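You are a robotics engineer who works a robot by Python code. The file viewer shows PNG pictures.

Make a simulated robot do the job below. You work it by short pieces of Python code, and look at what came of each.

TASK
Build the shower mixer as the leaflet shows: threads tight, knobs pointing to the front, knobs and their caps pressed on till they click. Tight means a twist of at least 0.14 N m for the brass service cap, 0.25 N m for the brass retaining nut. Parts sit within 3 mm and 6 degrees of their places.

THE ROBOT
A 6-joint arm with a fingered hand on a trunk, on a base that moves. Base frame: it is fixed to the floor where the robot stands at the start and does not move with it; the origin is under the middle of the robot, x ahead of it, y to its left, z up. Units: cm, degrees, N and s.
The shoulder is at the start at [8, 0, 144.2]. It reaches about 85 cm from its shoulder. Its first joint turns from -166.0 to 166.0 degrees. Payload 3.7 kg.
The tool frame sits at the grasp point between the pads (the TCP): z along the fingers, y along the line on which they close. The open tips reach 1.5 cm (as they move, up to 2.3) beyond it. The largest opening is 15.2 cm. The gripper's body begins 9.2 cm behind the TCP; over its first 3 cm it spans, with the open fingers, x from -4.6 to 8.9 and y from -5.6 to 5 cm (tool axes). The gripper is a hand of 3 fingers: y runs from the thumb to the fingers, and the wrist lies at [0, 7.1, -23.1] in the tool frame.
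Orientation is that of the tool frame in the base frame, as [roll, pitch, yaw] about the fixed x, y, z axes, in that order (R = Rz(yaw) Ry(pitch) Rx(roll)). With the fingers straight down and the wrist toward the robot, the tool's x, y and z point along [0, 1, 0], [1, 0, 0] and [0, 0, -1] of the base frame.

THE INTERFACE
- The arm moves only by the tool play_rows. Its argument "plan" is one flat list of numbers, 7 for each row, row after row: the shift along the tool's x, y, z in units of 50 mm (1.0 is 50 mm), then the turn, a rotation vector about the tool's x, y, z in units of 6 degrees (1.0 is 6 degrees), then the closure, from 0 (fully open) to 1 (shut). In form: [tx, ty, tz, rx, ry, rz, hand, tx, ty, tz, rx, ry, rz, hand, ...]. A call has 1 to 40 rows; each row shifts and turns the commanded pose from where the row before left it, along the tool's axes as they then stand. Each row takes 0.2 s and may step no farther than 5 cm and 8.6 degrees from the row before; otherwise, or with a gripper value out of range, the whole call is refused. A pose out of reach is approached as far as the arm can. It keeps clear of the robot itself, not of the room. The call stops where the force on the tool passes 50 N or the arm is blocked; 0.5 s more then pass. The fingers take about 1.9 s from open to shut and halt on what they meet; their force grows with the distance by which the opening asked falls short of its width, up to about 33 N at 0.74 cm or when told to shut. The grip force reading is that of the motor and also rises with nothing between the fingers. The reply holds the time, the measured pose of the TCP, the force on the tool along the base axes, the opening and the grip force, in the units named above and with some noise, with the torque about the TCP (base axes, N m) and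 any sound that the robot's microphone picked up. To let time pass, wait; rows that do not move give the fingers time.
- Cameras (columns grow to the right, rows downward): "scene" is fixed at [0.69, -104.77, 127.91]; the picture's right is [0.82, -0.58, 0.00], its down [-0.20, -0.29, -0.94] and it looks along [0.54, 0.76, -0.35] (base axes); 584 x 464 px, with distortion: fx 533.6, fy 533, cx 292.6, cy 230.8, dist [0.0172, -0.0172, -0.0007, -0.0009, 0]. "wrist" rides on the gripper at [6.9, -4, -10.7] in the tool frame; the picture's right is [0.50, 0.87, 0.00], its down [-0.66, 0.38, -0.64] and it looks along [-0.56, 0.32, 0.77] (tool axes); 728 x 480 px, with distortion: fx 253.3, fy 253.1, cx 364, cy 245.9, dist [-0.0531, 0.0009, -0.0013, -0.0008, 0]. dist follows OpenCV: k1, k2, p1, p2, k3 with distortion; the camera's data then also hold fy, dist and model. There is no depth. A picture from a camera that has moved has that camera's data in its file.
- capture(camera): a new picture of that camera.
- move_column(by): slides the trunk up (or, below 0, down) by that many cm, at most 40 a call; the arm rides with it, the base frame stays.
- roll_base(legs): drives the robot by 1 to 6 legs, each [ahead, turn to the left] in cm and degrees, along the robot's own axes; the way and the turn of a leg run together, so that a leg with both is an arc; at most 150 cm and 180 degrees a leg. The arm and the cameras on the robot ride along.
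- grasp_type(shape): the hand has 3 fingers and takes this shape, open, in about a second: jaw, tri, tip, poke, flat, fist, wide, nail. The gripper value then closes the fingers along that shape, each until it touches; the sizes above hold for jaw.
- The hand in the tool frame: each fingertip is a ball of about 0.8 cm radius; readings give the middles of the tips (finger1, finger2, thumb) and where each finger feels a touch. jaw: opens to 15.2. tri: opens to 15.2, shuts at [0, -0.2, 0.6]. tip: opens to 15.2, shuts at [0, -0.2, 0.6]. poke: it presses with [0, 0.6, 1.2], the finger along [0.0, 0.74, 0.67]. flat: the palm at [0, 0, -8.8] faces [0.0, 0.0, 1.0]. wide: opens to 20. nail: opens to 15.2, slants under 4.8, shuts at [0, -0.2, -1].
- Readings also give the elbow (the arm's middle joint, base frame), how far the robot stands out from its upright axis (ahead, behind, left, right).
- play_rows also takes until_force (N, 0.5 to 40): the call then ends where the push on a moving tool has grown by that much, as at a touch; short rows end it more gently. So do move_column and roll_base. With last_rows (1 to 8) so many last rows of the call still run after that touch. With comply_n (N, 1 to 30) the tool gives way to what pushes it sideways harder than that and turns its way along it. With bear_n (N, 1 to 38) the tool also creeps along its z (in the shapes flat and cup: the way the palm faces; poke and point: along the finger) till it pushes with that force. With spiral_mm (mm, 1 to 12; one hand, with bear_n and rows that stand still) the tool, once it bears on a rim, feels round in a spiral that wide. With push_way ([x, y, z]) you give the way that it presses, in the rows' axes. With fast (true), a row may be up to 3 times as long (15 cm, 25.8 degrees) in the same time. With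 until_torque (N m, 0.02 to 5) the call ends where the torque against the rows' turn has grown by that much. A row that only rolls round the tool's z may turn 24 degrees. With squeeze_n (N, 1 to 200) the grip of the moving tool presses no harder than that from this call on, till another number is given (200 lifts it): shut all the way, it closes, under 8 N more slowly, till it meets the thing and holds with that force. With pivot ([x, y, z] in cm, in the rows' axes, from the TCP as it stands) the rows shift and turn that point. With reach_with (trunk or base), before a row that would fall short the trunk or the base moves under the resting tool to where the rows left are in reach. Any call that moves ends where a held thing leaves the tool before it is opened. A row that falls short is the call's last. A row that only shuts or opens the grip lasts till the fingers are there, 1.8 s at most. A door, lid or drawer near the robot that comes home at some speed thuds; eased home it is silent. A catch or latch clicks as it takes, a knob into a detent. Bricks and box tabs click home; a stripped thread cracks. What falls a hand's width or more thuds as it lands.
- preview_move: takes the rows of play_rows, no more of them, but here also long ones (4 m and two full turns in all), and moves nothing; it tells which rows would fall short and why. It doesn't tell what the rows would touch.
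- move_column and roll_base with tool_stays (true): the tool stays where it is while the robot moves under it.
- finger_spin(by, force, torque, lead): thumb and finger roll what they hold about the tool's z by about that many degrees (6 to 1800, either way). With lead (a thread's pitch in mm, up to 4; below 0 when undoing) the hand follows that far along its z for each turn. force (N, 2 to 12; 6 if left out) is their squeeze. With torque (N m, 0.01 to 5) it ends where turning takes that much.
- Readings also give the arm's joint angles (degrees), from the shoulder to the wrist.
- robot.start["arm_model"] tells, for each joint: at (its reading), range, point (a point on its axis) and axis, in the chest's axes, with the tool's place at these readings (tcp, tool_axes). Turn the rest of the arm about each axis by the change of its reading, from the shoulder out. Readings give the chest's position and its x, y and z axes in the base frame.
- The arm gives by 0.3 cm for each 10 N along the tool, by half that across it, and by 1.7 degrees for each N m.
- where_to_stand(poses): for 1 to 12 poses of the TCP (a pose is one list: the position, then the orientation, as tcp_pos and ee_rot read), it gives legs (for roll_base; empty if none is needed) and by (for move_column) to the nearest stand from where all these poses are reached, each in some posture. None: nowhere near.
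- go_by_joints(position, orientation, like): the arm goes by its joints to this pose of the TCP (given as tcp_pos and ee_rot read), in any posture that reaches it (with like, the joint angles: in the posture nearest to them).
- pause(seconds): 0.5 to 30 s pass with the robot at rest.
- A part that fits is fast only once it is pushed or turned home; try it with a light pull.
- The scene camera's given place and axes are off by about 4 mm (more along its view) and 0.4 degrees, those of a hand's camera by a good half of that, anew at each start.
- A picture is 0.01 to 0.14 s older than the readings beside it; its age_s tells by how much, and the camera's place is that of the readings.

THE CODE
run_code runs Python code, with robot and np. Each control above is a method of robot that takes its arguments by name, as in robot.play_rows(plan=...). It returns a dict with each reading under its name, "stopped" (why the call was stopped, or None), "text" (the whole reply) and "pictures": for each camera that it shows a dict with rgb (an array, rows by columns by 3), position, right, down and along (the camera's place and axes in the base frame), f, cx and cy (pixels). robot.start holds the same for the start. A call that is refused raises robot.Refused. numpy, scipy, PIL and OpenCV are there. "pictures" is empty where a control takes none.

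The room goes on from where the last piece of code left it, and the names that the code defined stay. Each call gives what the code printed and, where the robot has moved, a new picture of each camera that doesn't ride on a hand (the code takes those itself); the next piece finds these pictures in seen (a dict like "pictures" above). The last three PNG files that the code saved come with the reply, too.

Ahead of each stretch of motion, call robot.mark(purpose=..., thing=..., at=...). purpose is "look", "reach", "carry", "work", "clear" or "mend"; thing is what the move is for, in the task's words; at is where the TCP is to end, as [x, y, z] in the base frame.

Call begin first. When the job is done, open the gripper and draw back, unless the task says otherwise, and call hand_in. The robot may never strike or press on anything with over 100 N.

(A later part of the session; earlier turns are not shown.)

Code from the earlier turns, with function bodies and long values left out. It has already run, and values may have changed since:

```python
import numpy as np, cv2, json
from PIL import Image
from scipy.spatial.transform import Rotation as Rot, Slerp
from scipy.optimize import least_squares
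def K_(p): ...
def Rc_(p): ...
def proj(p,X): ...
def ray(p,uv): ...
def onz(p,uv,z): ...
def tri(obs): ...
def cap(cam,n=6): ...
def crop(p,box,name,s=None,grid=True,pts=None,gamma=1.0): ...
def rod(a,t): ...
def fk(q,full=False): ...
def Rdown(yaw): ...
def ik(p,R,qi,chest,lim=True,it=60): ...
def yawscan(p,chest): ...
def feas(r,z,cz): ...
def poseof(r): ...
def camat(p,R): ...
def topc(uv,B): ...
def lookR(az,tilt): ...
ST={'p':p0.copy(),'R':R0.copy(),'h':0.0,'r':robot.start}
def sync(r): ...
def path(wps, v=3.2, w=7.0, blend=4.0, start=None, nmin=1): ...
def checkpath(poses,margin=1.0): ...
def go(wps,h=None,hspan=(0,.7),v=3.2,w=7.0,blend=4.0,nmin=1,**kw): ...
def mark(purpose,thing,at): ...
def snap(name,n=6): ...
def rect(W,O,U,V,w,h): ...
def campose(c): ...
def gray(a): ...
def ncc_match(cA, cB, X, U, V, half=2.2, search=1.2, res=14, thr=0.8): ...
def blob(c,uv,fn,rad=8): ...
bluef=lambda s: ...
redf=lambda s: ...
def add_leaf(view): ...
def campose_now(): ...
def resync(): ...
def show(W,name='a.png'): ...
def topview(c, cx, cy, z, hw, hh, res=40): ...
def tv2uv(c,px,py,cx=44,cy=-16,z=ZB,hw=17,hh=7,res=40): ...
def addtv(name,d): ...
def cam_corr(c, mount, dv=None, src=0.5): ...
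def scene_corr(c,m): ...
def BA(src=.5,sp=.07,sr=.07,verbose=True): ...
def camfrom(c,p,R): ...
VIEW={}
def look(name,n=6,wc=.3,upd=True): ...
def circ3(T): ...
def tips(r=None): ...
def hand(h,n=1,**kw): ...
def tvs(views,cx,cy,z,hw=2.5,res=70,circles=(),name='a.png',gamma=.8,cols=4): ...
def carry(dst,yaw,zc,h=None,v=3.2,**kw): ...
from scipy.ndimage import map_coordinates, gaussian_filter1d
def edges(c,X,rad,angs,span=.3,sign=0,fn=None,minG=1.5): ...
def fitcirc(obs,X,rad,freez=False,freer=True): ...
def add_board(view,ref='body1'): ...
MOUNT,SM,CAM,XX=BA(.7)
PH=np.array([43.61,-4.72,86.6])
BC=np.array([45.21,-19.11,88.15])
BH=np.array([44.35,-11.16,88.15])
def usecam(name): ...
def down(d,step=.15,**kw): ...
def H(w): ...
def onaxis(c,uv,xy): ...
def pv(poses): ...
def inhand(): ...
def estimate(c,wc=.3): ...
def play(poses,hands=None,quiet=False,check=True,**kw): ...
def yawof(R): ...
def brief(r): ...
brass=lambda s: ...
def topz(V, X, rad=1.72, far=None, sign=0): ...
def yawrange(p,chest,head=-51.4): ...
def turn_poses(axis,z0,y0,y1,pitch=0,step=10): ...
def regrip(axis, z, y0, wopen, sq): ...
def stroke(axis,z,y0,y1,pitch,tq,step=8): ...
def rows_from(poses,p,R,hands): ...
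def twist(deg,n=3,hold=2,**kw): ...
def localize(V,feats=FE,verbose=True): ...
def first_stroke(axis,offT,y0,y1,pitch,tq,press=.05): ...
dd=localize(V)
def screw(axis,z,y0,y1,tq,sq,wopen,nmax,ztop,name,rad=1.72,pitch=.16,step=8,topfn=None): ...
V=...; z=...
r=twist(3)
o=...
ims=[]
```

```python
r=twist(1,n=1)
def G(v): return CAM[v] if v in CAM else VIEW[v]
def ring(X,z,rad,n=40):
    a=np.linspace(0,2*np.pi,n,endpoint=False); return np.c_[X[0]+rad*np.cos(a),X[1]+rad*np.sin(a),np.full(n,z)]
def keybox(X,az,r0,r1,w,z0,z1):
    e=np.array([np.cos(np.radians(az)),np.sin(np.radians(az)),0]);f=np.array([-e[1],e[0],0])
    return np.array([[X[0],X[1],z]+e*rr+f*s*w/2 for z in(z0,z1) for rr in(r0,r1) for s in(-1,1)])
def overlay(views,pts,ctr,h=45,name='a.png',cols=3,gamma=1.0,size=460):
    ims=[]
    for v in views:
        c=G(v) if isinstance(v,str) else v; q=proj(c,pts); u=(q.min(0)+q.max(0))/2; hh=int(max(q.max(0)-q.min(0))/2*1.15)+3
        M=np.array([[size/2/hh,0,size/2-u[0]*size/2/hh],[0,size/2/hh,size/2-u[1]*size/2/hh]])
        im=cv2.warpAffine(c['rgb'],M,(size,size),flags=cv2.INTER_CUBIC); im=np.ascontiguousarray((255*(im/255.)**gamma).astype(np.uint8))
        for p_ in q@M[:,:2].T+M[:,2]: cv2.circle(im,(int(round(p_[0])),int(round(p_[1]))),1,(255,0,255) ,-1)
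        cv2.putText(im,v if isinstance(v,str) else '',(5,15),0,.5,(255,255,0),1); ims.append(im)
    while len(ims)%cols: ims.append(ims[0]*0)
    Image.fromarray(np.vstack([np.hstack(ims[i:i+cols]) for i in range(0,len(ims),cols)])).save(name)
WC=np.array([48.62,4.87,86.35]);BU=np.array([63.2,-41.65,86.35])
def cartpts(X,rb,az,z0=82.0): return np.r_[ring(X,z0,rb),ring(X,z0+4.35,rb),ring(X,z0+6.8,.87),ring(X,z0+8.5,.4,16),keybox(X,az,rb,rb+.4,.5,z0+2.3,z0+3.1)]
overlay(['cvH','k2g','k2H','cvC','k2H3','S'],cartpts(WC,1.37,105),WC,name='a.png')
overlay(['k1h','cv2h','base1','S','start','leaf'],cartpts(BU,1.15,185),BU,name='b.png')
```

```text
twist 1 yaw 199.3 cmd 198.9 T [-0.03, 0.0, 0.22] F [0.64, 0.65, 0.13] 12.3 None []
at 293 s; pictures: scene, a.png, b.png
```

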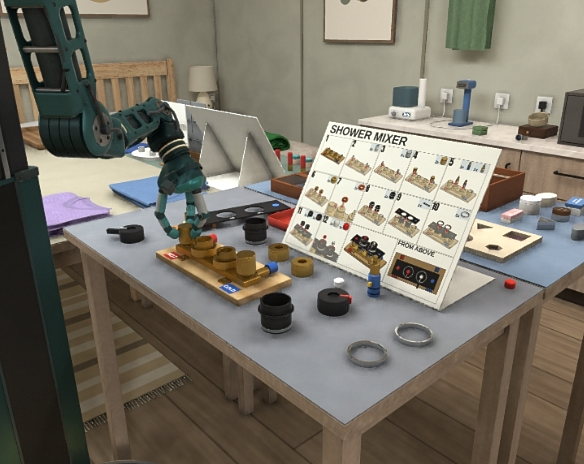

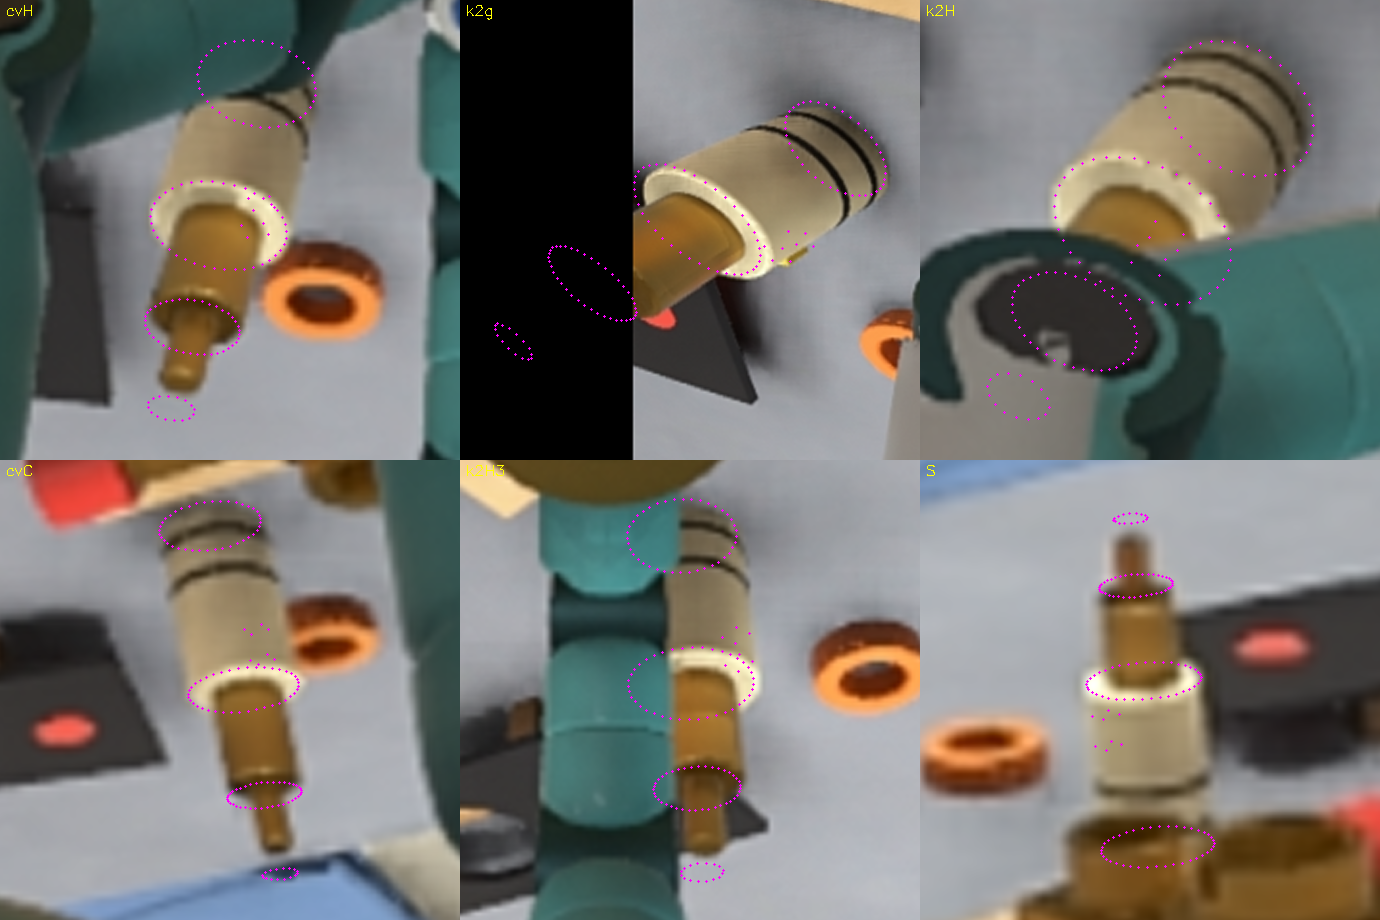

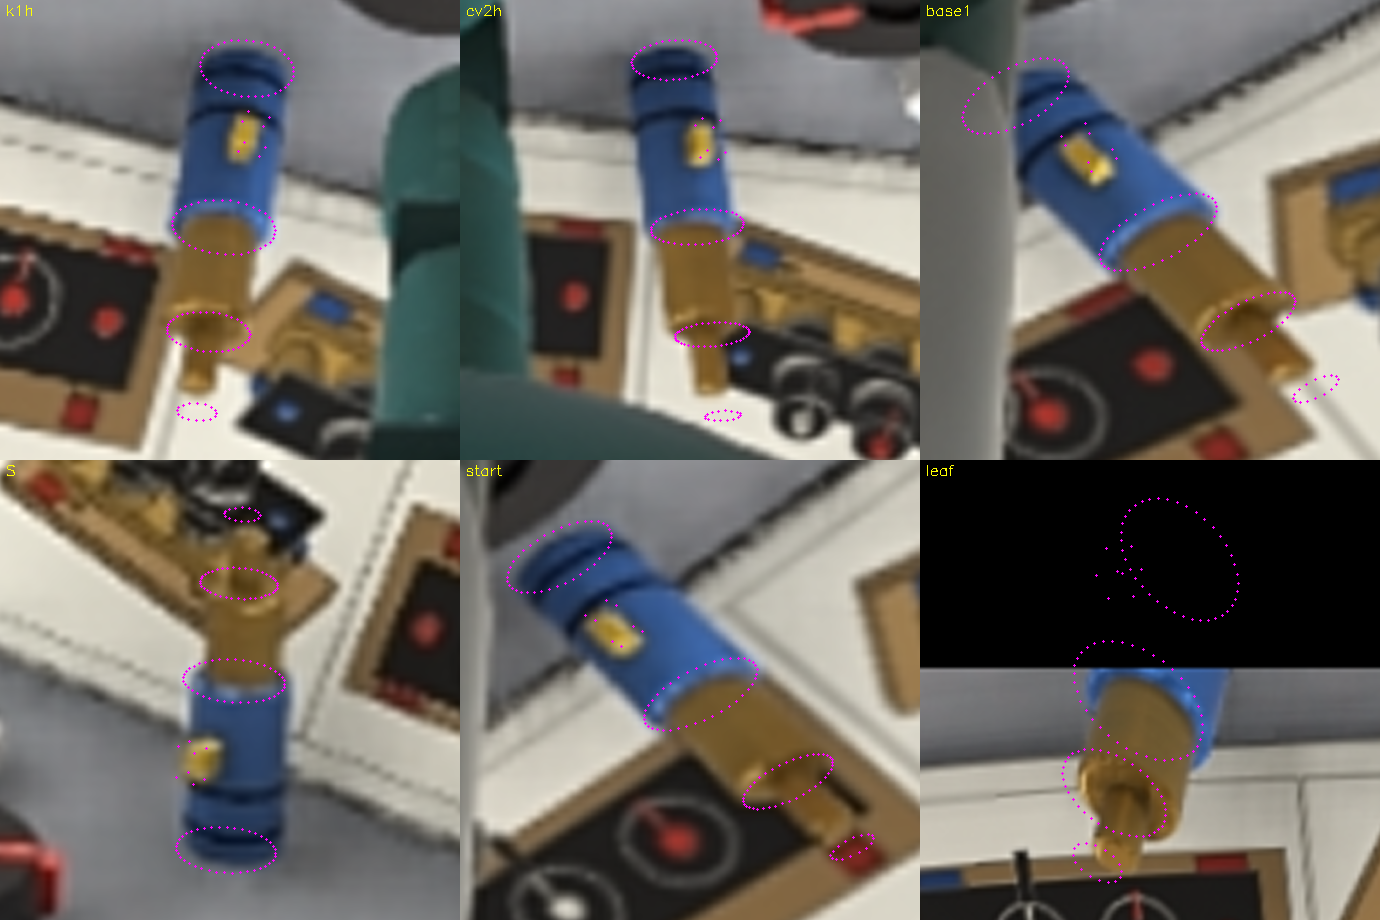

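```python
ch=np.array(ST['r']['chest position'])
for z in(87.6,91,94.5): print(z,yawrange([48.5,4.85,z],ch),yawrange([BH[0],BH[1],z],ch),yawrange([BC[0],BC[1],z],ch),yawrange([63.2,-41.7,z],ch))
lum=lambda s:s[...,0]+s[...,1]-1.0*s[...,2]
ob=[(G('k2g'),edges(G('k2g'),[48.5,4.8,86.3],1.37,range(130,310,8),.3,-1)),(G('cvH'),edges(G('cvH'),[48.55,4.85,86.3],1.37,range(150,380,8),.3,-1)),(G('k2H'),edges(G('k2H'),[48.55,4.85,86.3],1.37,range(240,380,8),.3,-1)),(G('k2H3'),edges(G('k2H3'),[48.55,4.85,86.3],1.37,range(130,240,8),.3,-1))]
C=fitcirc(ob,WC,1.37,True);print(C); WC=C[0]
def ymask(c):
    s=c['rgb'].astype(float); return (s[...,0]+s[...,1])/2-s[...,2]
c=G('k2g')
ims=[]
for az in(100,108,116,124):
    im=crop(c,(60,180,110,220),None,s=13,grid=False,pts=proj(c,keybox(WC,az,1.37,1.8,.5,84.25,85.1))); ims.append(im)
Image.fromarray(np.vstack([np.hstack(ims[:2]),np.hstack(ims[2:])])).save('a.png')
overlay(['k1h','cv2h','base1','S','start','cv2c'],np.r_[ring([63.2,-41.78],86.3,1.13),ring([63.2,-41.78],82,1.13),keybox([63.2,-41.78],187,1.13,1.6,.45,84.25,85.05)],BU,name='b.png')
```

```text
87.6 (301, -41, 342) (280, 172, 108) (263, 155, 108) (236, 179, 57)
91 (301, 187, 114) (280, 184, 96) (263, 167, 96) (236, 158, 78)
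94.5 (301, 202, 99) (280, 196, 84) (263, 179, 84) (236, 140, 96)
(array([48.65,  5.11, 86.15]), 1.433, 0.022)
at 293 s; pictures: a.png, b.png
```

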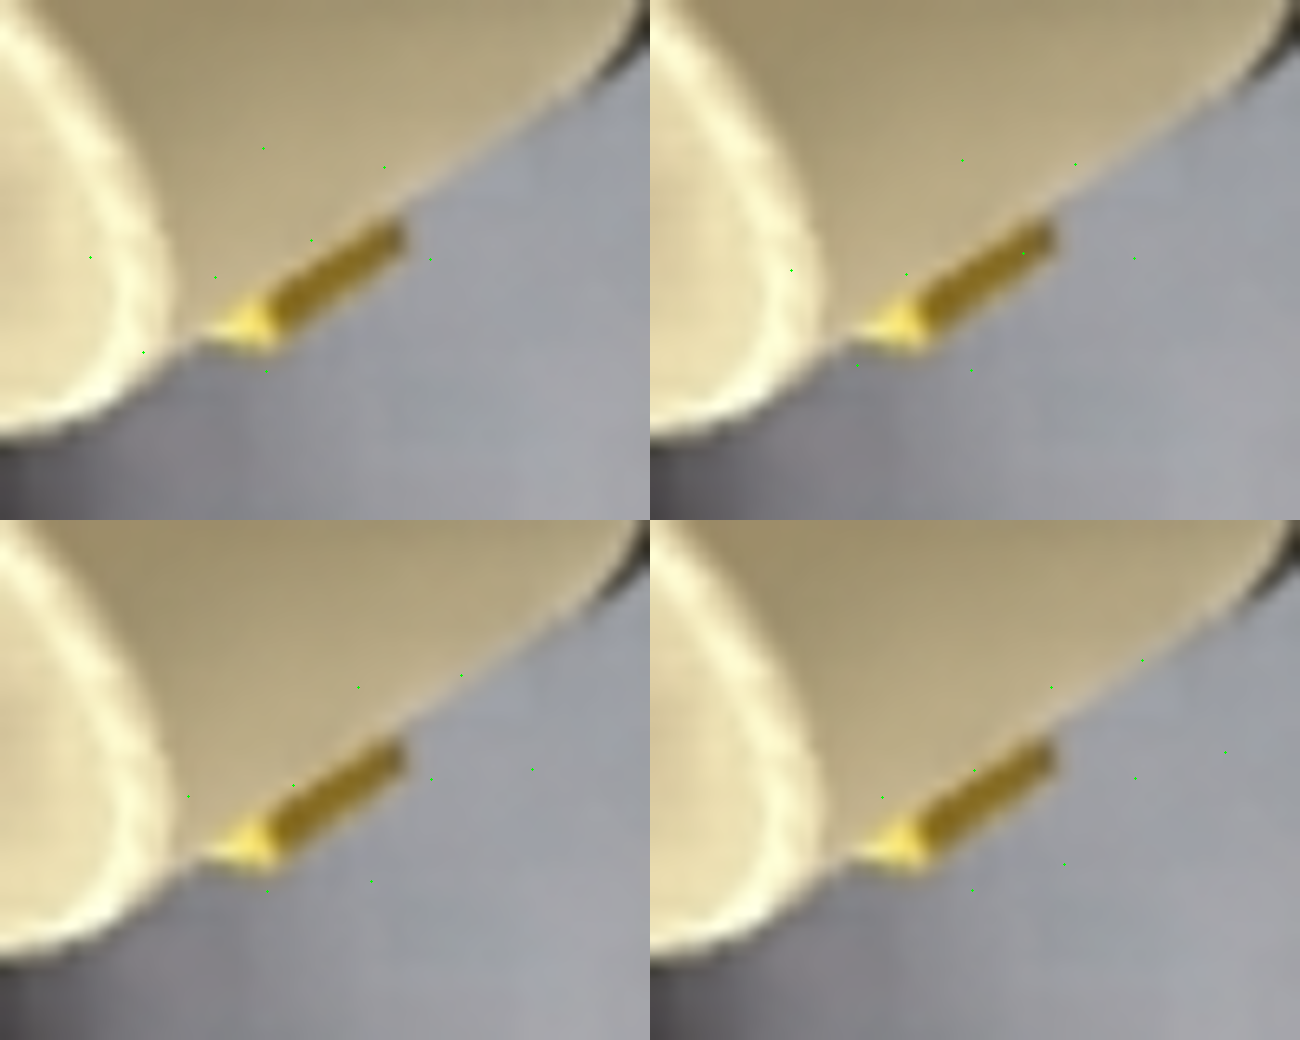

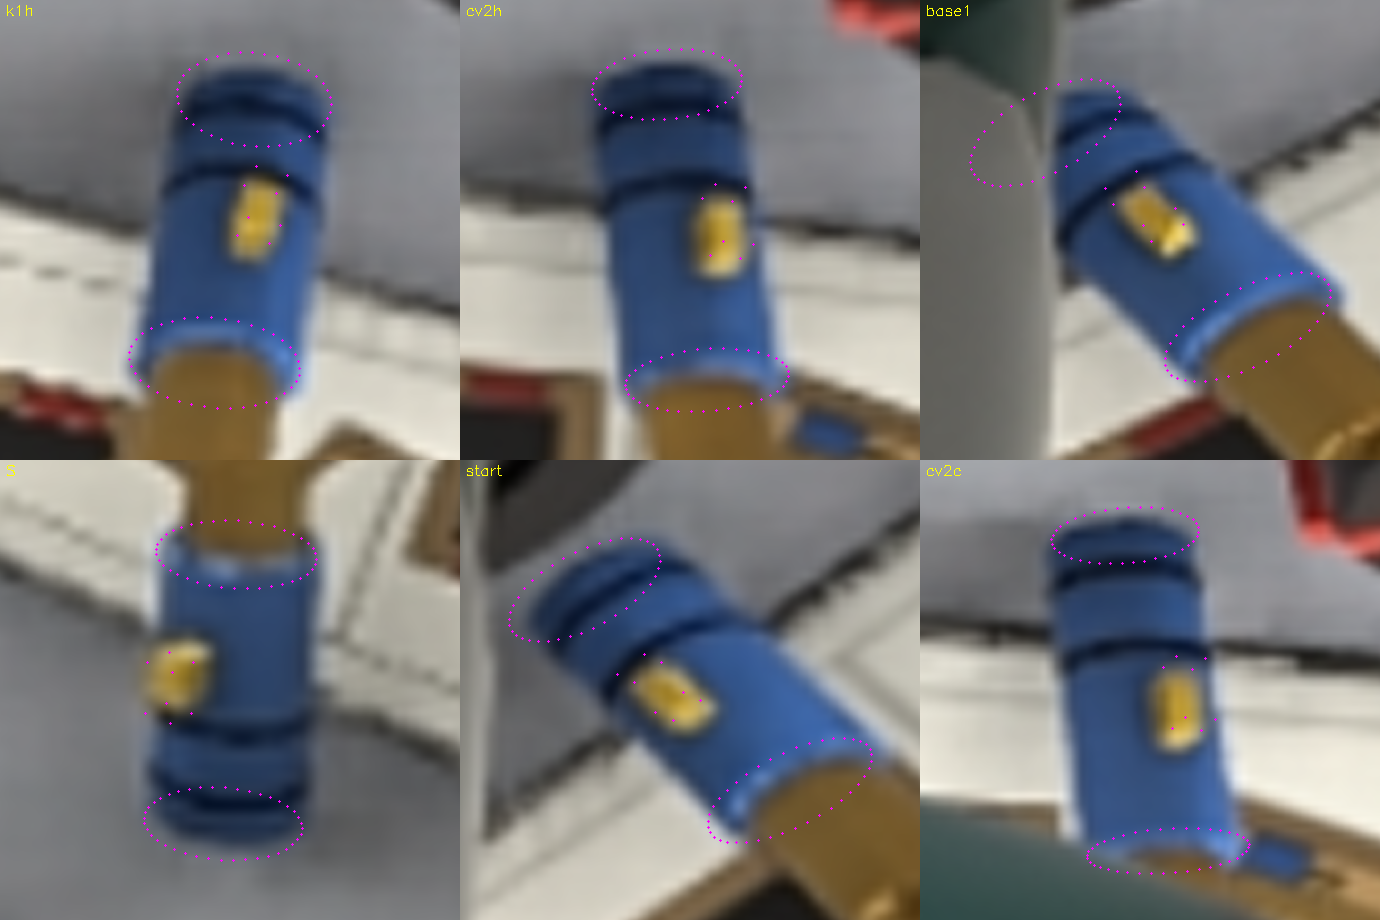

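```python
WC=np.array([48.58,4.93,86.3])
mark('clear','brass service cap',ST['p']+[0,0,4])
hand(H(5.0),quiet=True)
p=np.array([WC[0],WC[1],92.8])
mark('reach','white cartridge',p)
r=go([(ST['p']+[0,0,4.6],Rdown(204)),(p,Rdown(199))],h=H(7.5),hspan=(.3,1),blend=2)
V=look('wh',n=8);crop(V,(300,130,430,260),'a.png');show(V,'b.png')
```

```text
time: 295.7 | tcp_pos: [48.75, 4.91, 92.82] | ee_rot: [-179.8, 0.2, -160.8] | force: [0.2, -0.5, -0.7] | torque: [-0.02, -0.01, -0.01] | grip_width: 7.38 | grasp_force: 0.0 | joint angles: [-99.3, 21.6, 0.0, 73.1, -37.7, -111.5, -70.3] | joints allow a turn about the tool's z of: [0.0, -100.0]
  ST [48.58  4.93 92.8 ] yaw 199.0
look wh cam-cmd [-0.08  0.01  0.05] tcp-cmd [ 0.17 -0.02  0.02] rot [-0.07 -0.29  0.17]
at 296 s; pictures: scene, a.png, b.png
```

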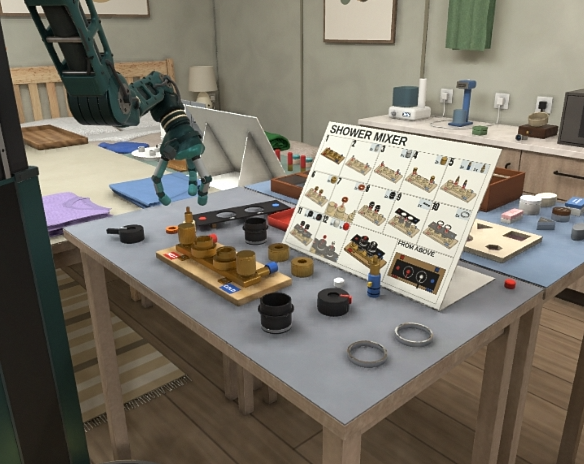

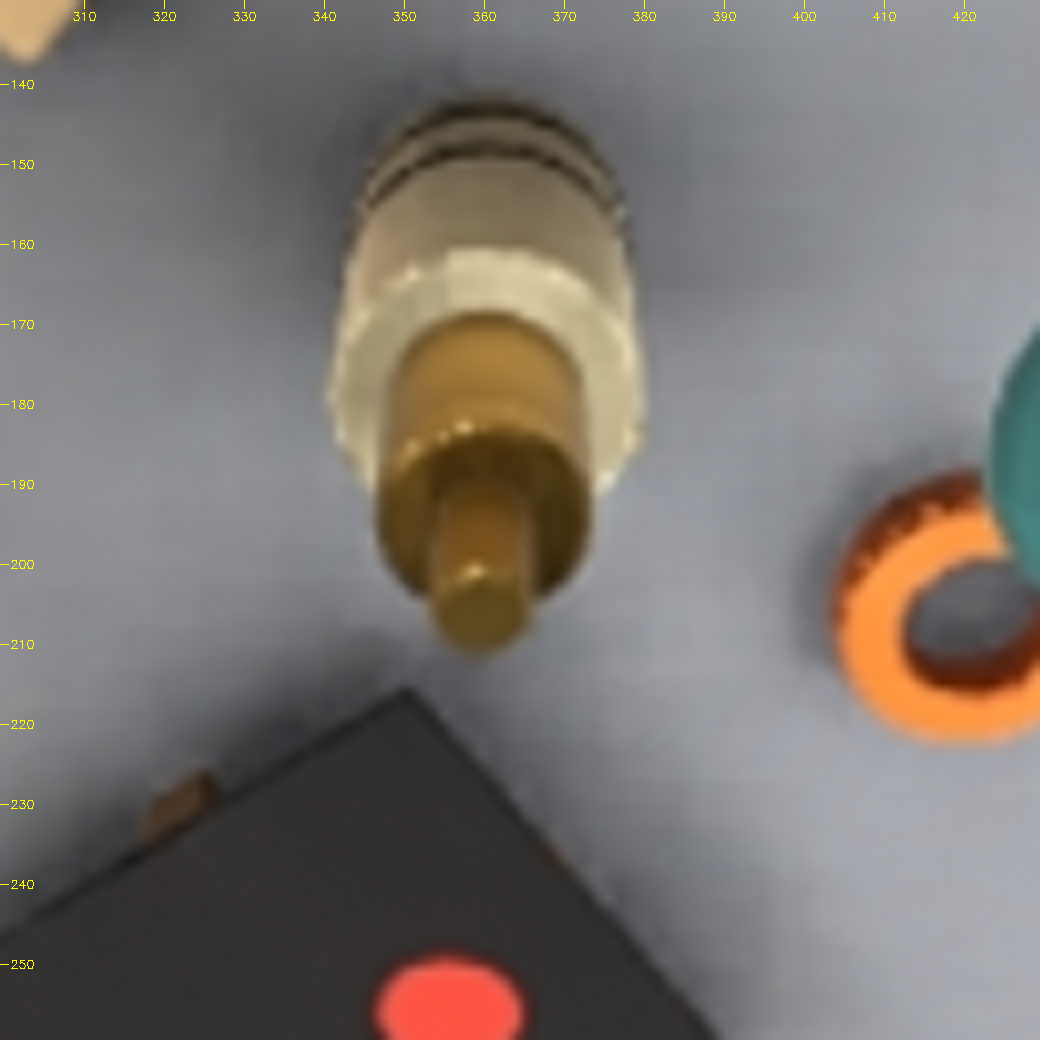

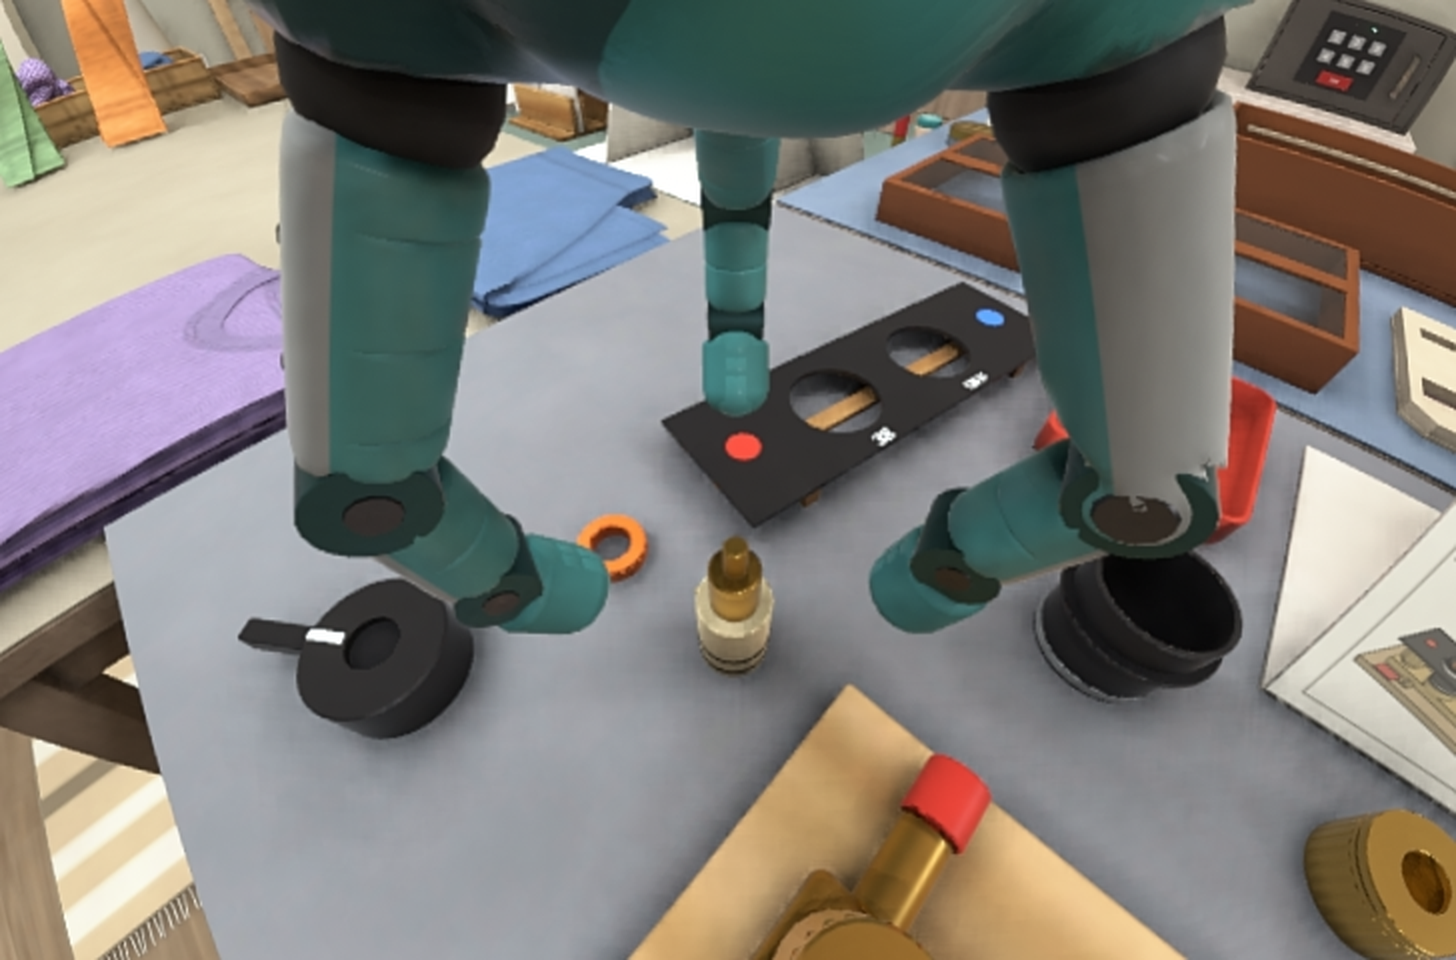

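```python
C=fitcirc([(V,edges(V,[48.58,4.93,86.3],1.38,range(90,370,8),.3,-1))],WC,1.38);print(C)
C2=fitcirc([(V,edges(V,[48.58,4.93,88.6],.84,range(0,360,8),.25,1))],[48.58,4.93,88.6],.84);print(C2)
g=np.array([C[0][0],C[0][1],87.9])
for y in(150,160,170):
    ps=path([(g+[0,0,1.0],Rdown(y+12)),(g,Rdown(y))],v=1.5,blend=.7);print(y,checkpath(ps))
```

```text
(array([48.61,  5.05, 86.3 ]), 1.406, 0.019)
(array([48.63,  5.06, 88.6 ]), 0.844, 0.036)
150 (np.float64(-0.3), (4, array([ -96.,   28.,   55.,  -25., -115.,  -40.])))
160 (np.float64(1.7), (3, array([ -97.,   27.,   58.,  -29., -113.,  -48.])))
170 (np.float64(3.5), (0, array([ -99.,   22.,   71.,  -37., -112.,  -68.])))
at 296 s; pictures: none, as the robot has not moved
```

```python
WC=np.array([48.62,5.05,86.3]);g=np.array([WC[0],WC[1],87.9])
mark('reach','white cartridge',g)
r=go([(g+[0,0,1.0],Rdown(175)),(g,Rdown(162))],v=1.5,blend=.7,h=H(6.5))
V=look('wg',n=10);crop(V,(310,170,420,290),'a.png')
```

```text
time: 297.4 | tcp_pos: [48.52, 4.93, 88.05] | ee_rot: [-179.6, -0.1, 161.8] | force: [0.1, 0.1, 1.1] | torque: [-0.01, 0.0, -0.01] | grip_width: 6.38 | grasp_force: 0.0 | joint angles: [-95.1, 32.3, 0.0, 43.7, -19.3, -111.7, -29.7] | joints allow a turn about the tool's z of: [200.0, -140.0]
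  ST [48.62  5.05 87.9 ] yaw 162.0
look wg cam-cmd [-0.12 -0.02 -0.09] tcp-cmd [-0.1  -0.12  0.15] rot [-0.25  0.12 -0.16]
at 297 s; pictures: scene, a.png
```

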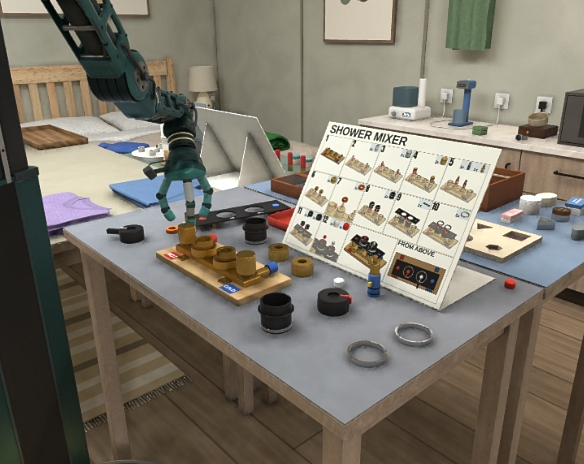

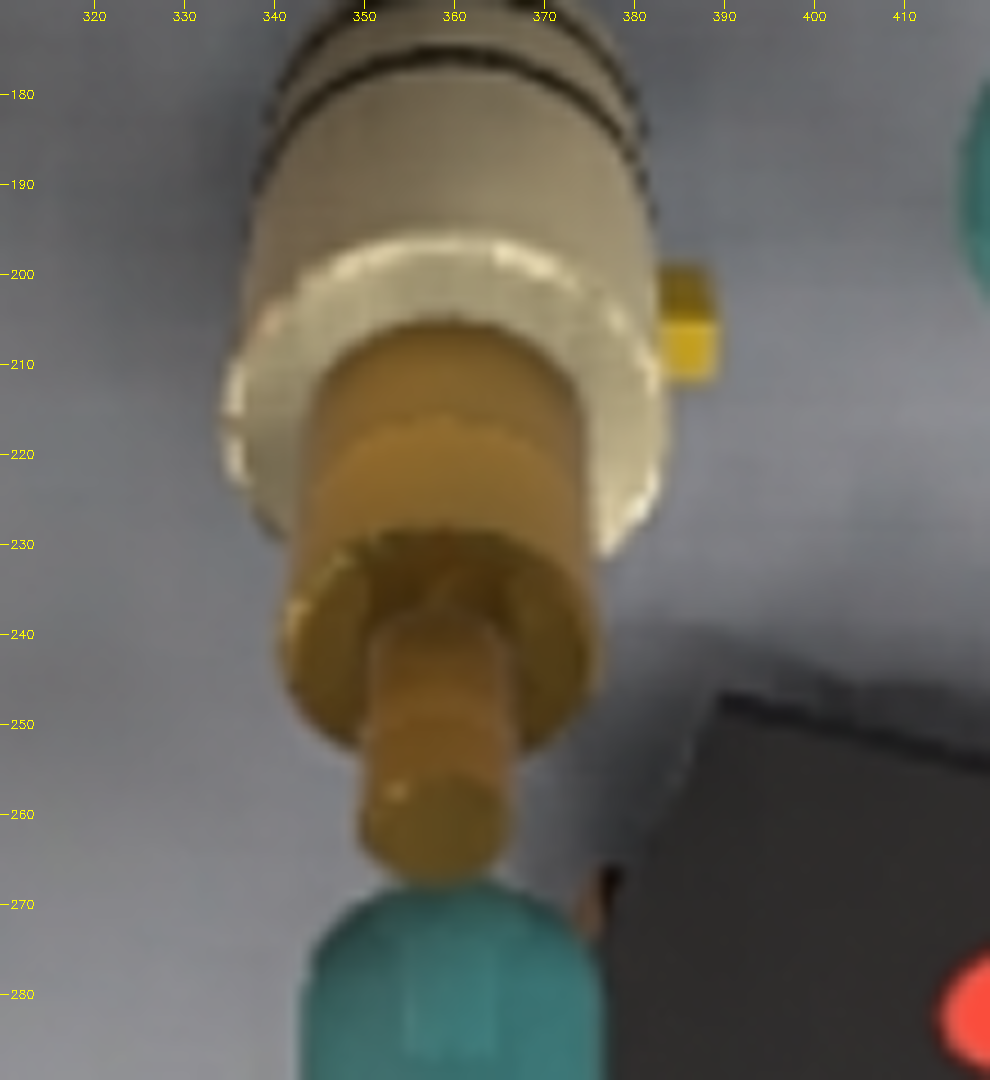

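```python
for zt in (86.2,86.3,86.4):
    print(zt,[fitcirc([(G(v),edges(G(v),[48.6,5.0,zt],1.4,a,.3,-1))],[48.6,5.0,zt],1.39,freer=False)[0] for v,a in(('wg',range(60,330,8)),('wh',range(90,370,8)),('k2g',range(110,300,8)),('cvH',range(150,380,8)))])
Cw=fitcirc([(V,edges(V,WC,1.4,range(60,330,8),.3,-1))],WC,1.4);print(Cw)
for z1 in(84.9,85.0,85.1,85.2,85.3):
    a=onz(V,(389.3,205),z1);b=onz(V,(389.2,212),z1);m=(a+b)/2-Cw[0]
    c=G('k2g');Ck=fitcirc([(c,edges(c,WC,1.4,range(110,300,8),.3,-1))],WC,1.39,freer=False)[0]
    k=onz(c,(80.7,206.3),z1)-Ck
    print(z1,'az',np.degrees(np.arctan2(m[1],m[0])).round(1),'r',np.linalg.norm(m[:2]).round(2),'w',np.linalg.norm(a-b).round(2),'corner wg',(a-Cw[0])[:2],'k2g',k[:2])
print(onaxis(V,(388.5,198.8),onz(V,(389.3,205),85.1)))
# spindle and neck tops, bottom
print(onaxis(V,(357.7,261.5),Cw[0]),onaxis(V,(358.4,241.5),Cw[0]))
# blue key heights
for v,top,bot in(('k1h',(319.7,322.3),(321,314.6)),('cv2h',(413.3,374.5),(412.8,367.3))):
    X=np.array([63.35,-41.75])+1.65*np.array([np.cos(np.radians(187)),np.sin(np.radians(187))]); print(v,onaxis(G(v),top,X),onaxis(G(v),bot,X))
```

```text
86.2 [array([48.66,  5.08, 86.2 ]), array([48.62,  5.08, 86.2 ]), array([48.53,  5.04, 86.2 ]), array([48.63,  5.  , 86.2 ])]
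86.3 [array([48.61,  5.07, 86.3 ]), array([48.6 ,  5.05, 86.3 ]), array([48.42,  4.95, 86.3 ]), array([48.6,  4.9, 86.3])]
86.4 [array([48.56,  5.06, 86.4 ]), array([48.58,  5.01, 86.4 ]), array([48.34,  4.87, 86.4 ]), array([48.57,  4.79, 86.4 ])]
(array([48.62,  5.07, 86.3 ]), 1.4, 0.01)
84.9 az 94.1 r 1.84 w 0.5 corner wg [-0.37  1.77] k2g [-0.2   1.95]
85.0 az 95.9 r 1.82 w 0.5 corner wg [-0.43  1.74] k2g [-0.3   1.85]
85.1 az 97.8 r 1.8 w 0.49 corner wg [-0.48  1.72] k2g [-0.41  1.74]
85.2 az 99.7 r 1.79 w 0.49 corner wg [-0.54  1.7 ] k2g [-0.51  1.64]
85.3 az 101.7 r 1.77 w 0.48 corner wg [-0.59  1.67] k2g [-0.61  1.53]
(np.float64(84.35206032206011), array(0.01))
(np.float64(89.90744694321337), array(-0.02)) (np.float64(88.4519518457305), array(-0.01))
k1h (np.float64(85.41043392829545), array(-0.08)) (np.float64(84.29428037769034), array(-0.05))
cv2h (np.float64(85.2970913181532), array(-0.25)) (np.float64(84.3404617096606), array(-0.18))
at 297 s; pictures: none, as the robot has not moved
```

```python
g=np.array([Cw[0][0],Cw[0][1],87.9])
r=play([(g,ST['R'])]*3,[H(3.2),H(3.2),1],squeeze_n=14,check=False);tips()
V=look('wc',n=8);crop(V,(310,170,420,290),'a.png')
print(fitcirc([(V,edges(V,WC,1.4,range(160,225,4),.3,-1))],WC,1.4,freer=False)[0]-ST['p'],inhand())
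```

```text
time: 299.9 | tcp_pos: [48.54, 4.96, 88.03] | ee_rot: [-179.6, -0.1, 162.0] | force: [-0.3, 0.0, -0.2] | mean force: [-0.2, 0.04, 0.22] | torque: [0.01, -0.01, -0.03] | grip_width: 1.43 | grasp_force: 10.3 | touch: [[0.75, 0.57, 0.76], [-1.06, 0.36, 0.74], [0.04, -0.97, 0.61]] | joint angles: [-95.1, 32.4, 0.0, 43.4, -19.3, -111.5, -29.8] | joints allow a turn about the tool's z of: [200.0, -140.0]
  ST [48.62  5.07 87.9 ] yaw 161.8
tips [[1.25, 0.73, 0.62], [-1.29, 0.84, 0.45], [0.0, -1.38, 0.64]] centre [-0.05  0.08] dia 1.31
look wc cam-cmd [-0.02 -0.05 -0.25] tcp-cmd [-0.08 -0.11  0.13] rot [-0.09  0.05  0.1 ]
[ 0.08 -0.   -1.5 ] [ 0.09  0.1  -0.  ]
at 300 s; pictures: scene, a.png
```

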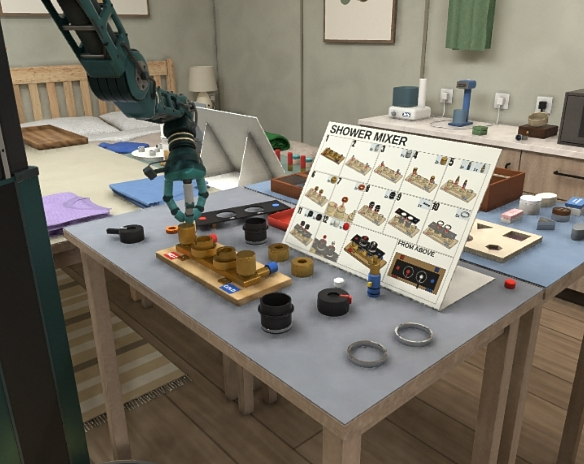

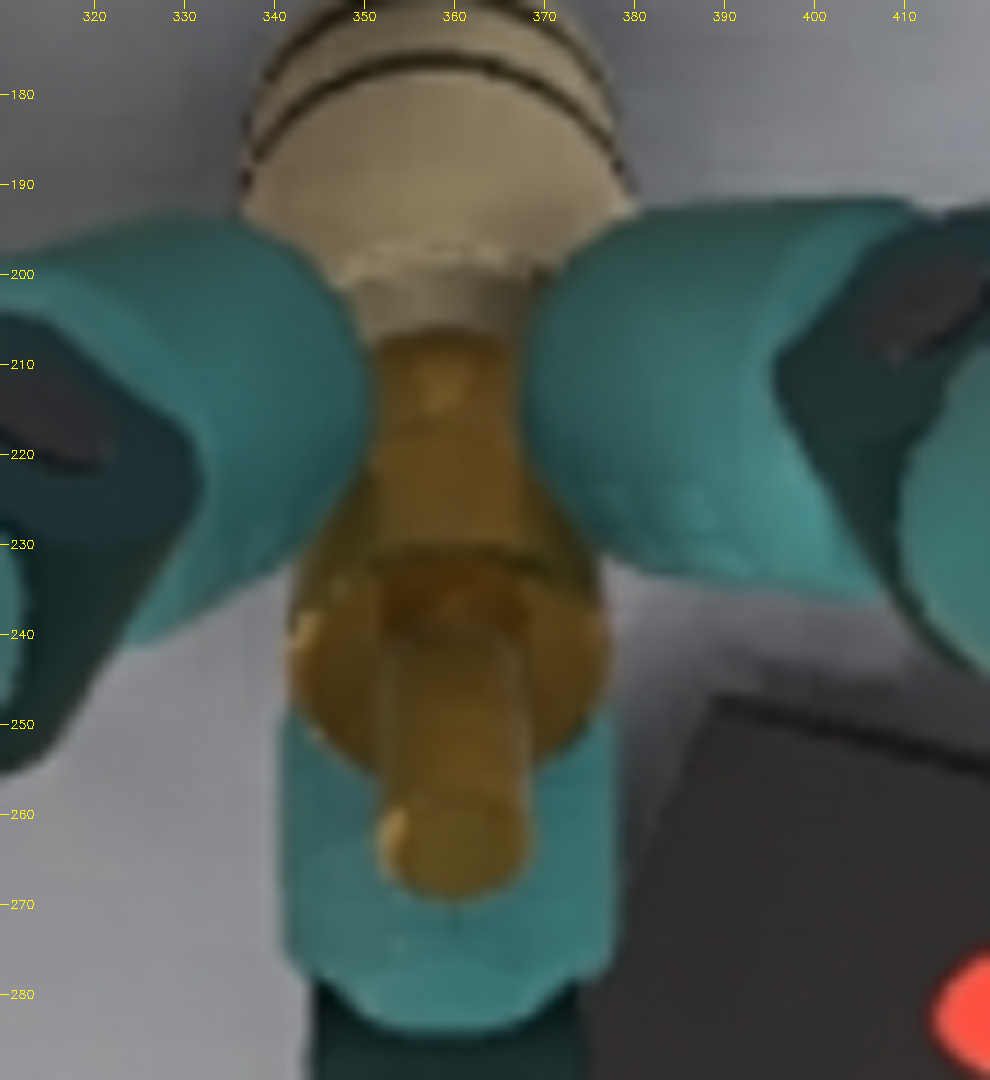

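```python
yg=yawof(ST['R']); yp=yg+186.2-98; a=ST['p'].copy(); print(yg,yp)
p=np.array([BH[0],BH[1],94.8])
wps=[(a+[0,0,.9],Rdown(yg+3)),(a+[0,0,3.2],Rdown(yg+34)),([48.6,-1,95.2],Rdown(yg+60)),([48.3,-8,95.3],Rdown(yp-10)),(p,Rdown(yp))]
ps=path(wps,v=2.5,w=6.5,blend=1.5);print(len(ps),checkpath(ps))
if pv(ps) and checkpath(ps)[0]>0:
    mark('carry','white cartridge',p)
    r=play(ps);tips()
    V=look('wH',n=10);crop(V,(300,130,420,290),'a.png',gamma=.8);d=localize(V);show(V,'b.png')
```

```text
161.9395596384376 250.13955963843762
16 (np.float64(1.4), (1, array([ -96.,   29.,   51.,  -23., -114.,  -38.])))
preview: every row is in reach
time: 303.6 | tcp_pos: [44.39, -11.17, 94.88] | ee_rot: [179.9, 0.1, -109.9] | force: [-0.6, -0.2, -0.6] | torque: [0.03, 0.0, 0.01] | grip_width: 1.47 | grasp_force: 14.3 | touch: [[0.65, 0.48, 0.7], [-0.92, 0.38, 0.58], [-0.04, -0.78, 0.55]] | joint angles: [-79.9, -11.4, 0.0, 118.7, -29.1, -79.6, -133.4] | joints allow a turn about the tool's z of: [50.0, -30.0]
  ST [ 44.35 -11.16  94.8 ] yaw 250.1
tips [[1.25, 0.73, 0.62], [-1.29, 0.84, 0.45], [0.0, -1.38, 0.64]] centre [-0.05  0.08] dia 1.31
look wH cam-cmd [-0.03 -0.06 -0.1 ] tcp-cmd [ 0.04 -0.01  0.08] rot [ 0.13  0.   -0.08]
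localize [('hot1', array([ 0.27, -0.11]))]
at 304 s; pictures: scene, a.png, b.png
```

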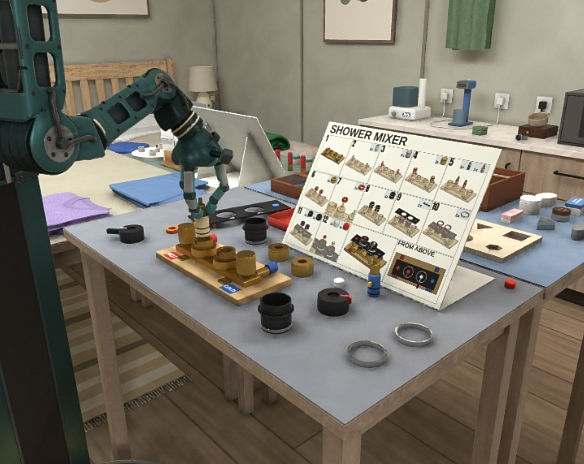

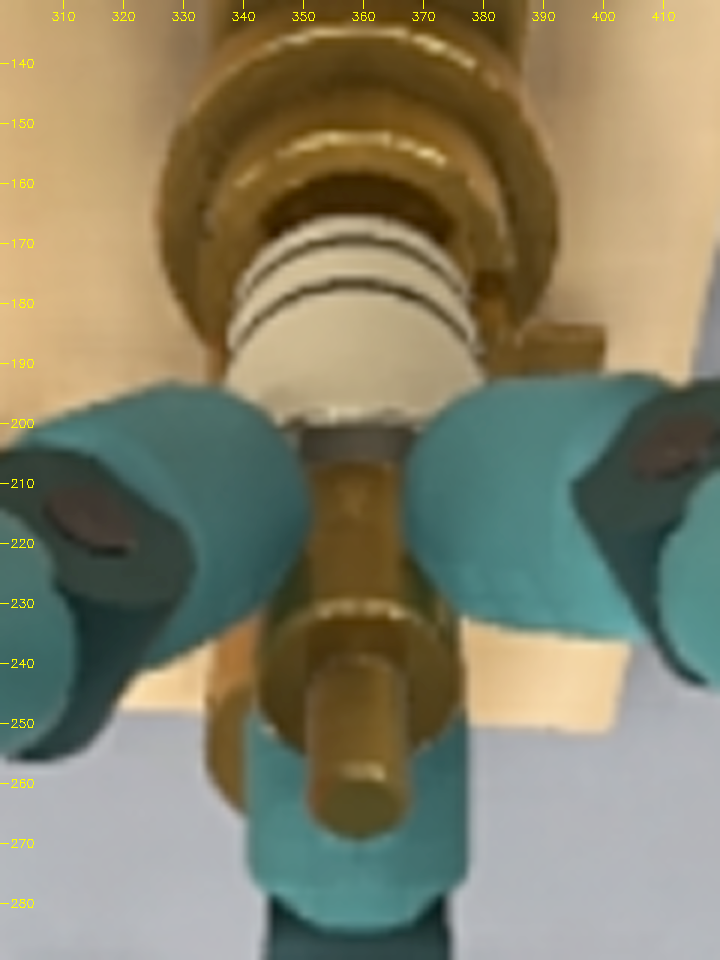

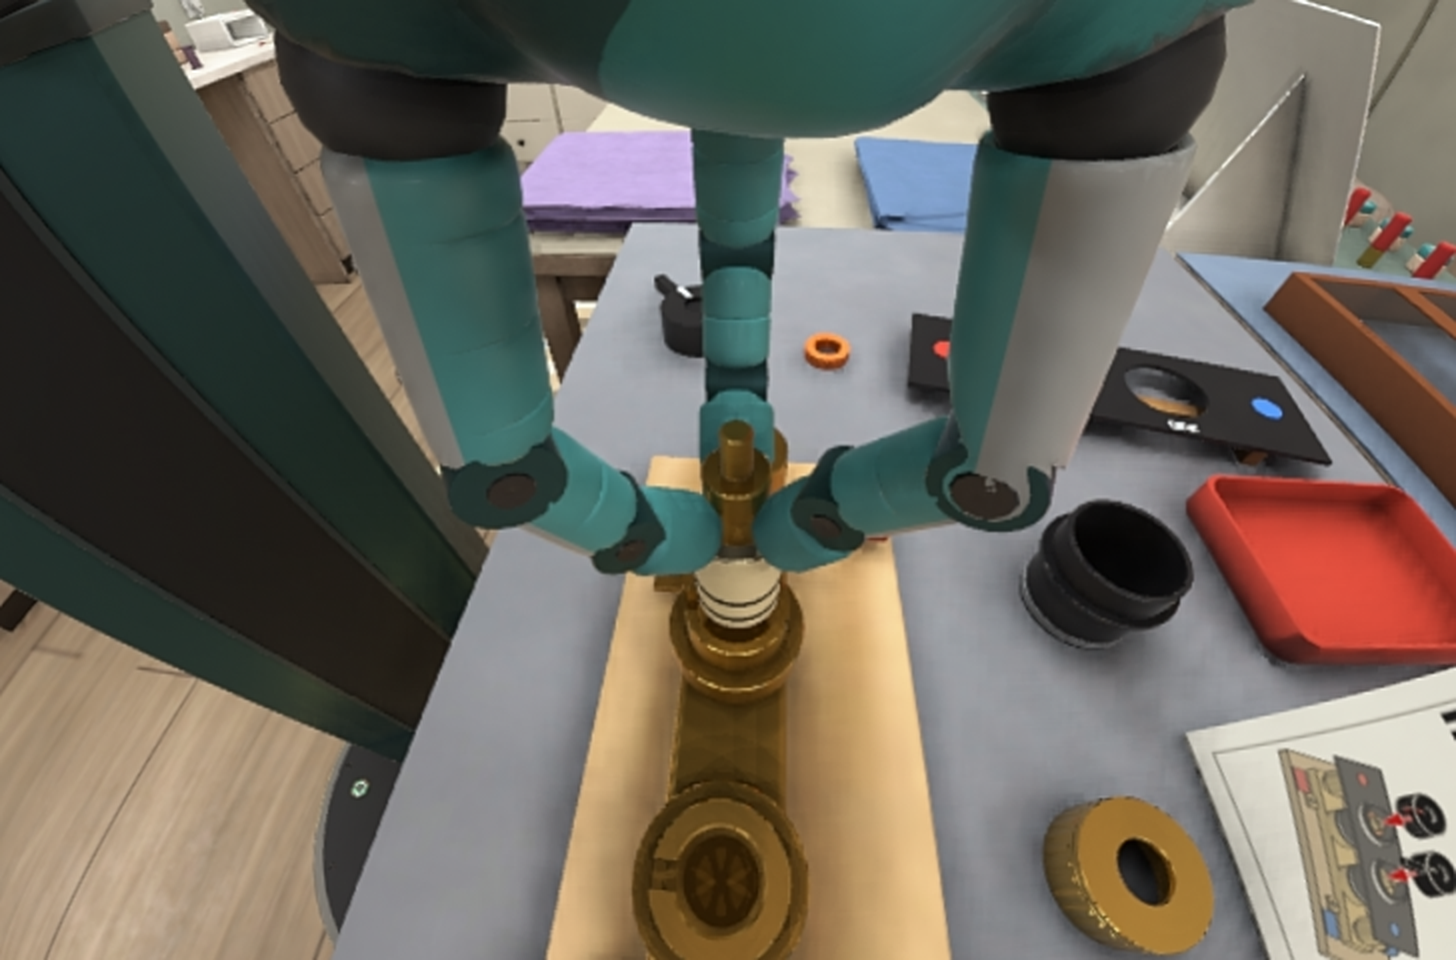

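```python
def valley(c,X,rad,angs,span=.2):
    g=c['rgb'].astype(float).mean(2); out=[]; rs=np.linspace(rad-span,rad+span,41)
    for a in angs:
        d=np.array([np.cos(np.radians(a)),np.sin(np.radians(a)),0]); q=proj(c,np.array(X)+rs[:,None]*d)
        s=gaussian_filter1d(map_coordinates(g,[q[:,1],q[:,0]],order=3),1.5); k=np.argmin(s)
        if 0<k<40: out.append(q[k])
    return np.array(out)
def camaz(c,X): d=c['position']-np.array(X); return np.degrees(np.arctan2(d[1],d[0]))
def zfit(c,e,X,rad): return least_squares(lambda z:np.linalg.norm((onz(c,e,z[0])-np.array(X))[:,:2],axis=1)-rad,[X[2]],loss='soft_l1',f_scale=.02).x[0]
c=VIEW['wg'];X0=Cw[0].copy()
zr=onaxis(c,(359.5,175.5),X0[:2]+1.4*(c['position']-X0)[:2]/np.linalg.norm((c['position']-X0)[:2]))[0]
e=valley(c,[X0[0],X0[1],zr],1.4,camaz(c,X0)+np.arange(-60,61,6));zr=zfit(c,e,[X0[0],X0[1],zr],1.4);print('ring z',zr,fitcirc([(c,e)],[X0[0],X0[1],zr],1.4,freer=False))
zgrasp=VIEW['wg']['tool'][0][2]*.5+.5*VIEW['wc']['tool'][0][2]+.02;print(zgrasp)
lift=ST['p'][2]-zgrasp
Xr=np.array([BH[0],BH[1],zr+lift]);e=valley(V,Xr,1.4,camaz(V,Xr)+np.arange(-60,61,6));Cr=fitcirc([(V,e)],Xr,1.4,freer=False);print(Cr)
Ct=onz(V,(359.3,263.2),89.91+lift);print(Ct)
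ax=(Ct-Cr[0]);print('tilt deg',np.degrees(ax[:2]/ax[2]))
print('BC',fitcirc([(V,edges(V,BC,1.25,range(-150,165,8),.25,0))],BC,1.25),fitcirc([(V,edges(V,BC,1.85,range(-150,165,8),.2,0))],BC,1.85))
print('BH',fitcirc([(V,edges(V,BH,1.44,camaz(V,BH)+np.arange(-50,51,5),.2,1))],BH,1.44,freer=False))
tvs([V],*BC,circles=[(BC[0],BC[1],1.22),(BC[0],BC[1],1.87)],res=140);
```

```text
ring z 83.79888655141717 (array([48.62,  5.06, 83.8 ]), 1.4, 0.006)
87.86087489945787
(array([ 44.33, -11.01,  90.7 ]), 1.4, 0.004)
[ 44.24 -11.05  96.81]
tilt deg [-0.83 -0.3 ]
BC (array([ 45.13, -19.1 ,  88.15]), 1.149, 0.034) (array([ 45.23, -19.07,  88.15]), 1.897, 0.008)
BH (array([ 44.36, -11.16,  88.15]), 1.44, 0.005)
at 304 s; pictures: a.png
```

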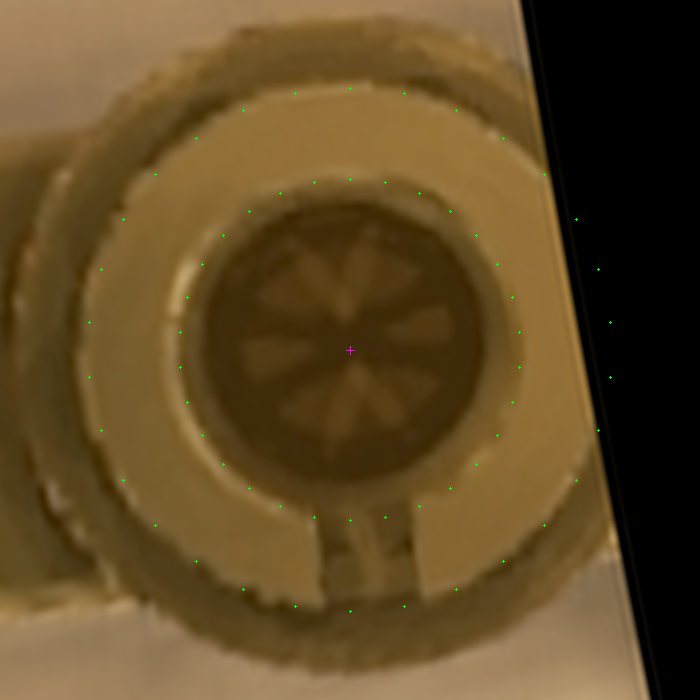

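```python
def align(P,ax,target,gain=1.0):
    ax=ax/np.linalg.norm(ax); w=np.cross(ax,[0,0,1.])*gain; Rc=Rot.from_rotvec(w).as_matrix()
    return np.array([target[0],target[1],P[2]])+Rc@(ST['p']-P),Rc@ST['R']
Pb=Cr[0]-ax/ax[2]*1.7
p,R=align(Pb,ax,[44.37,-11.14],.8);print(p)
mark('carry','white cartridge',[p[0],p[1],90.8])
r=go([([p[0],p[1],94.3],R),([p[0],p[1],90.5],R)],v=.5,blend=.2,until_force=5)
V=look('wH2',n=6,upd=False);crop(V,(300,130,420,290),'a.png',gamma=.8);
```

```text
[ 44.43 -11.3   94.77]
time: 306.6 | tcp_pos: [44.49, -11.3, 90.86] | ee_rot: [179.2, -0.2, -110.0] | force: [0.0, -1.2, -0.4] | torque: [0.0, -0.02, -0.01] | grip_width: 1.46 | grasp_force: 14.0 | touch: [[0.67, 0.49, 0.64], [-0.92, 0.37, 0.67], [-0.05, -0.71, 0.64]] | joint angles: [-79.4, -11.5, 0.0, 110.2, -29.6, -72.5, -129.8] | joints allow a turn about the tool's z of: [70.0, -30.0] | stopped in row 11: the force on the tool changed by as much as was asked; the commanded pose now lies on the row's line, as far along as the tool got
  ST [ 44.43 -11.3   90.77] yaw 250.1
look wH2 cam-cmd [-0.06 -0.02 -0.03] tcp-cmd [0.06 0.   0.09] rot [ 0.15  0.08 -0.  ]
at 307 s; pictures: scene, a.png
```

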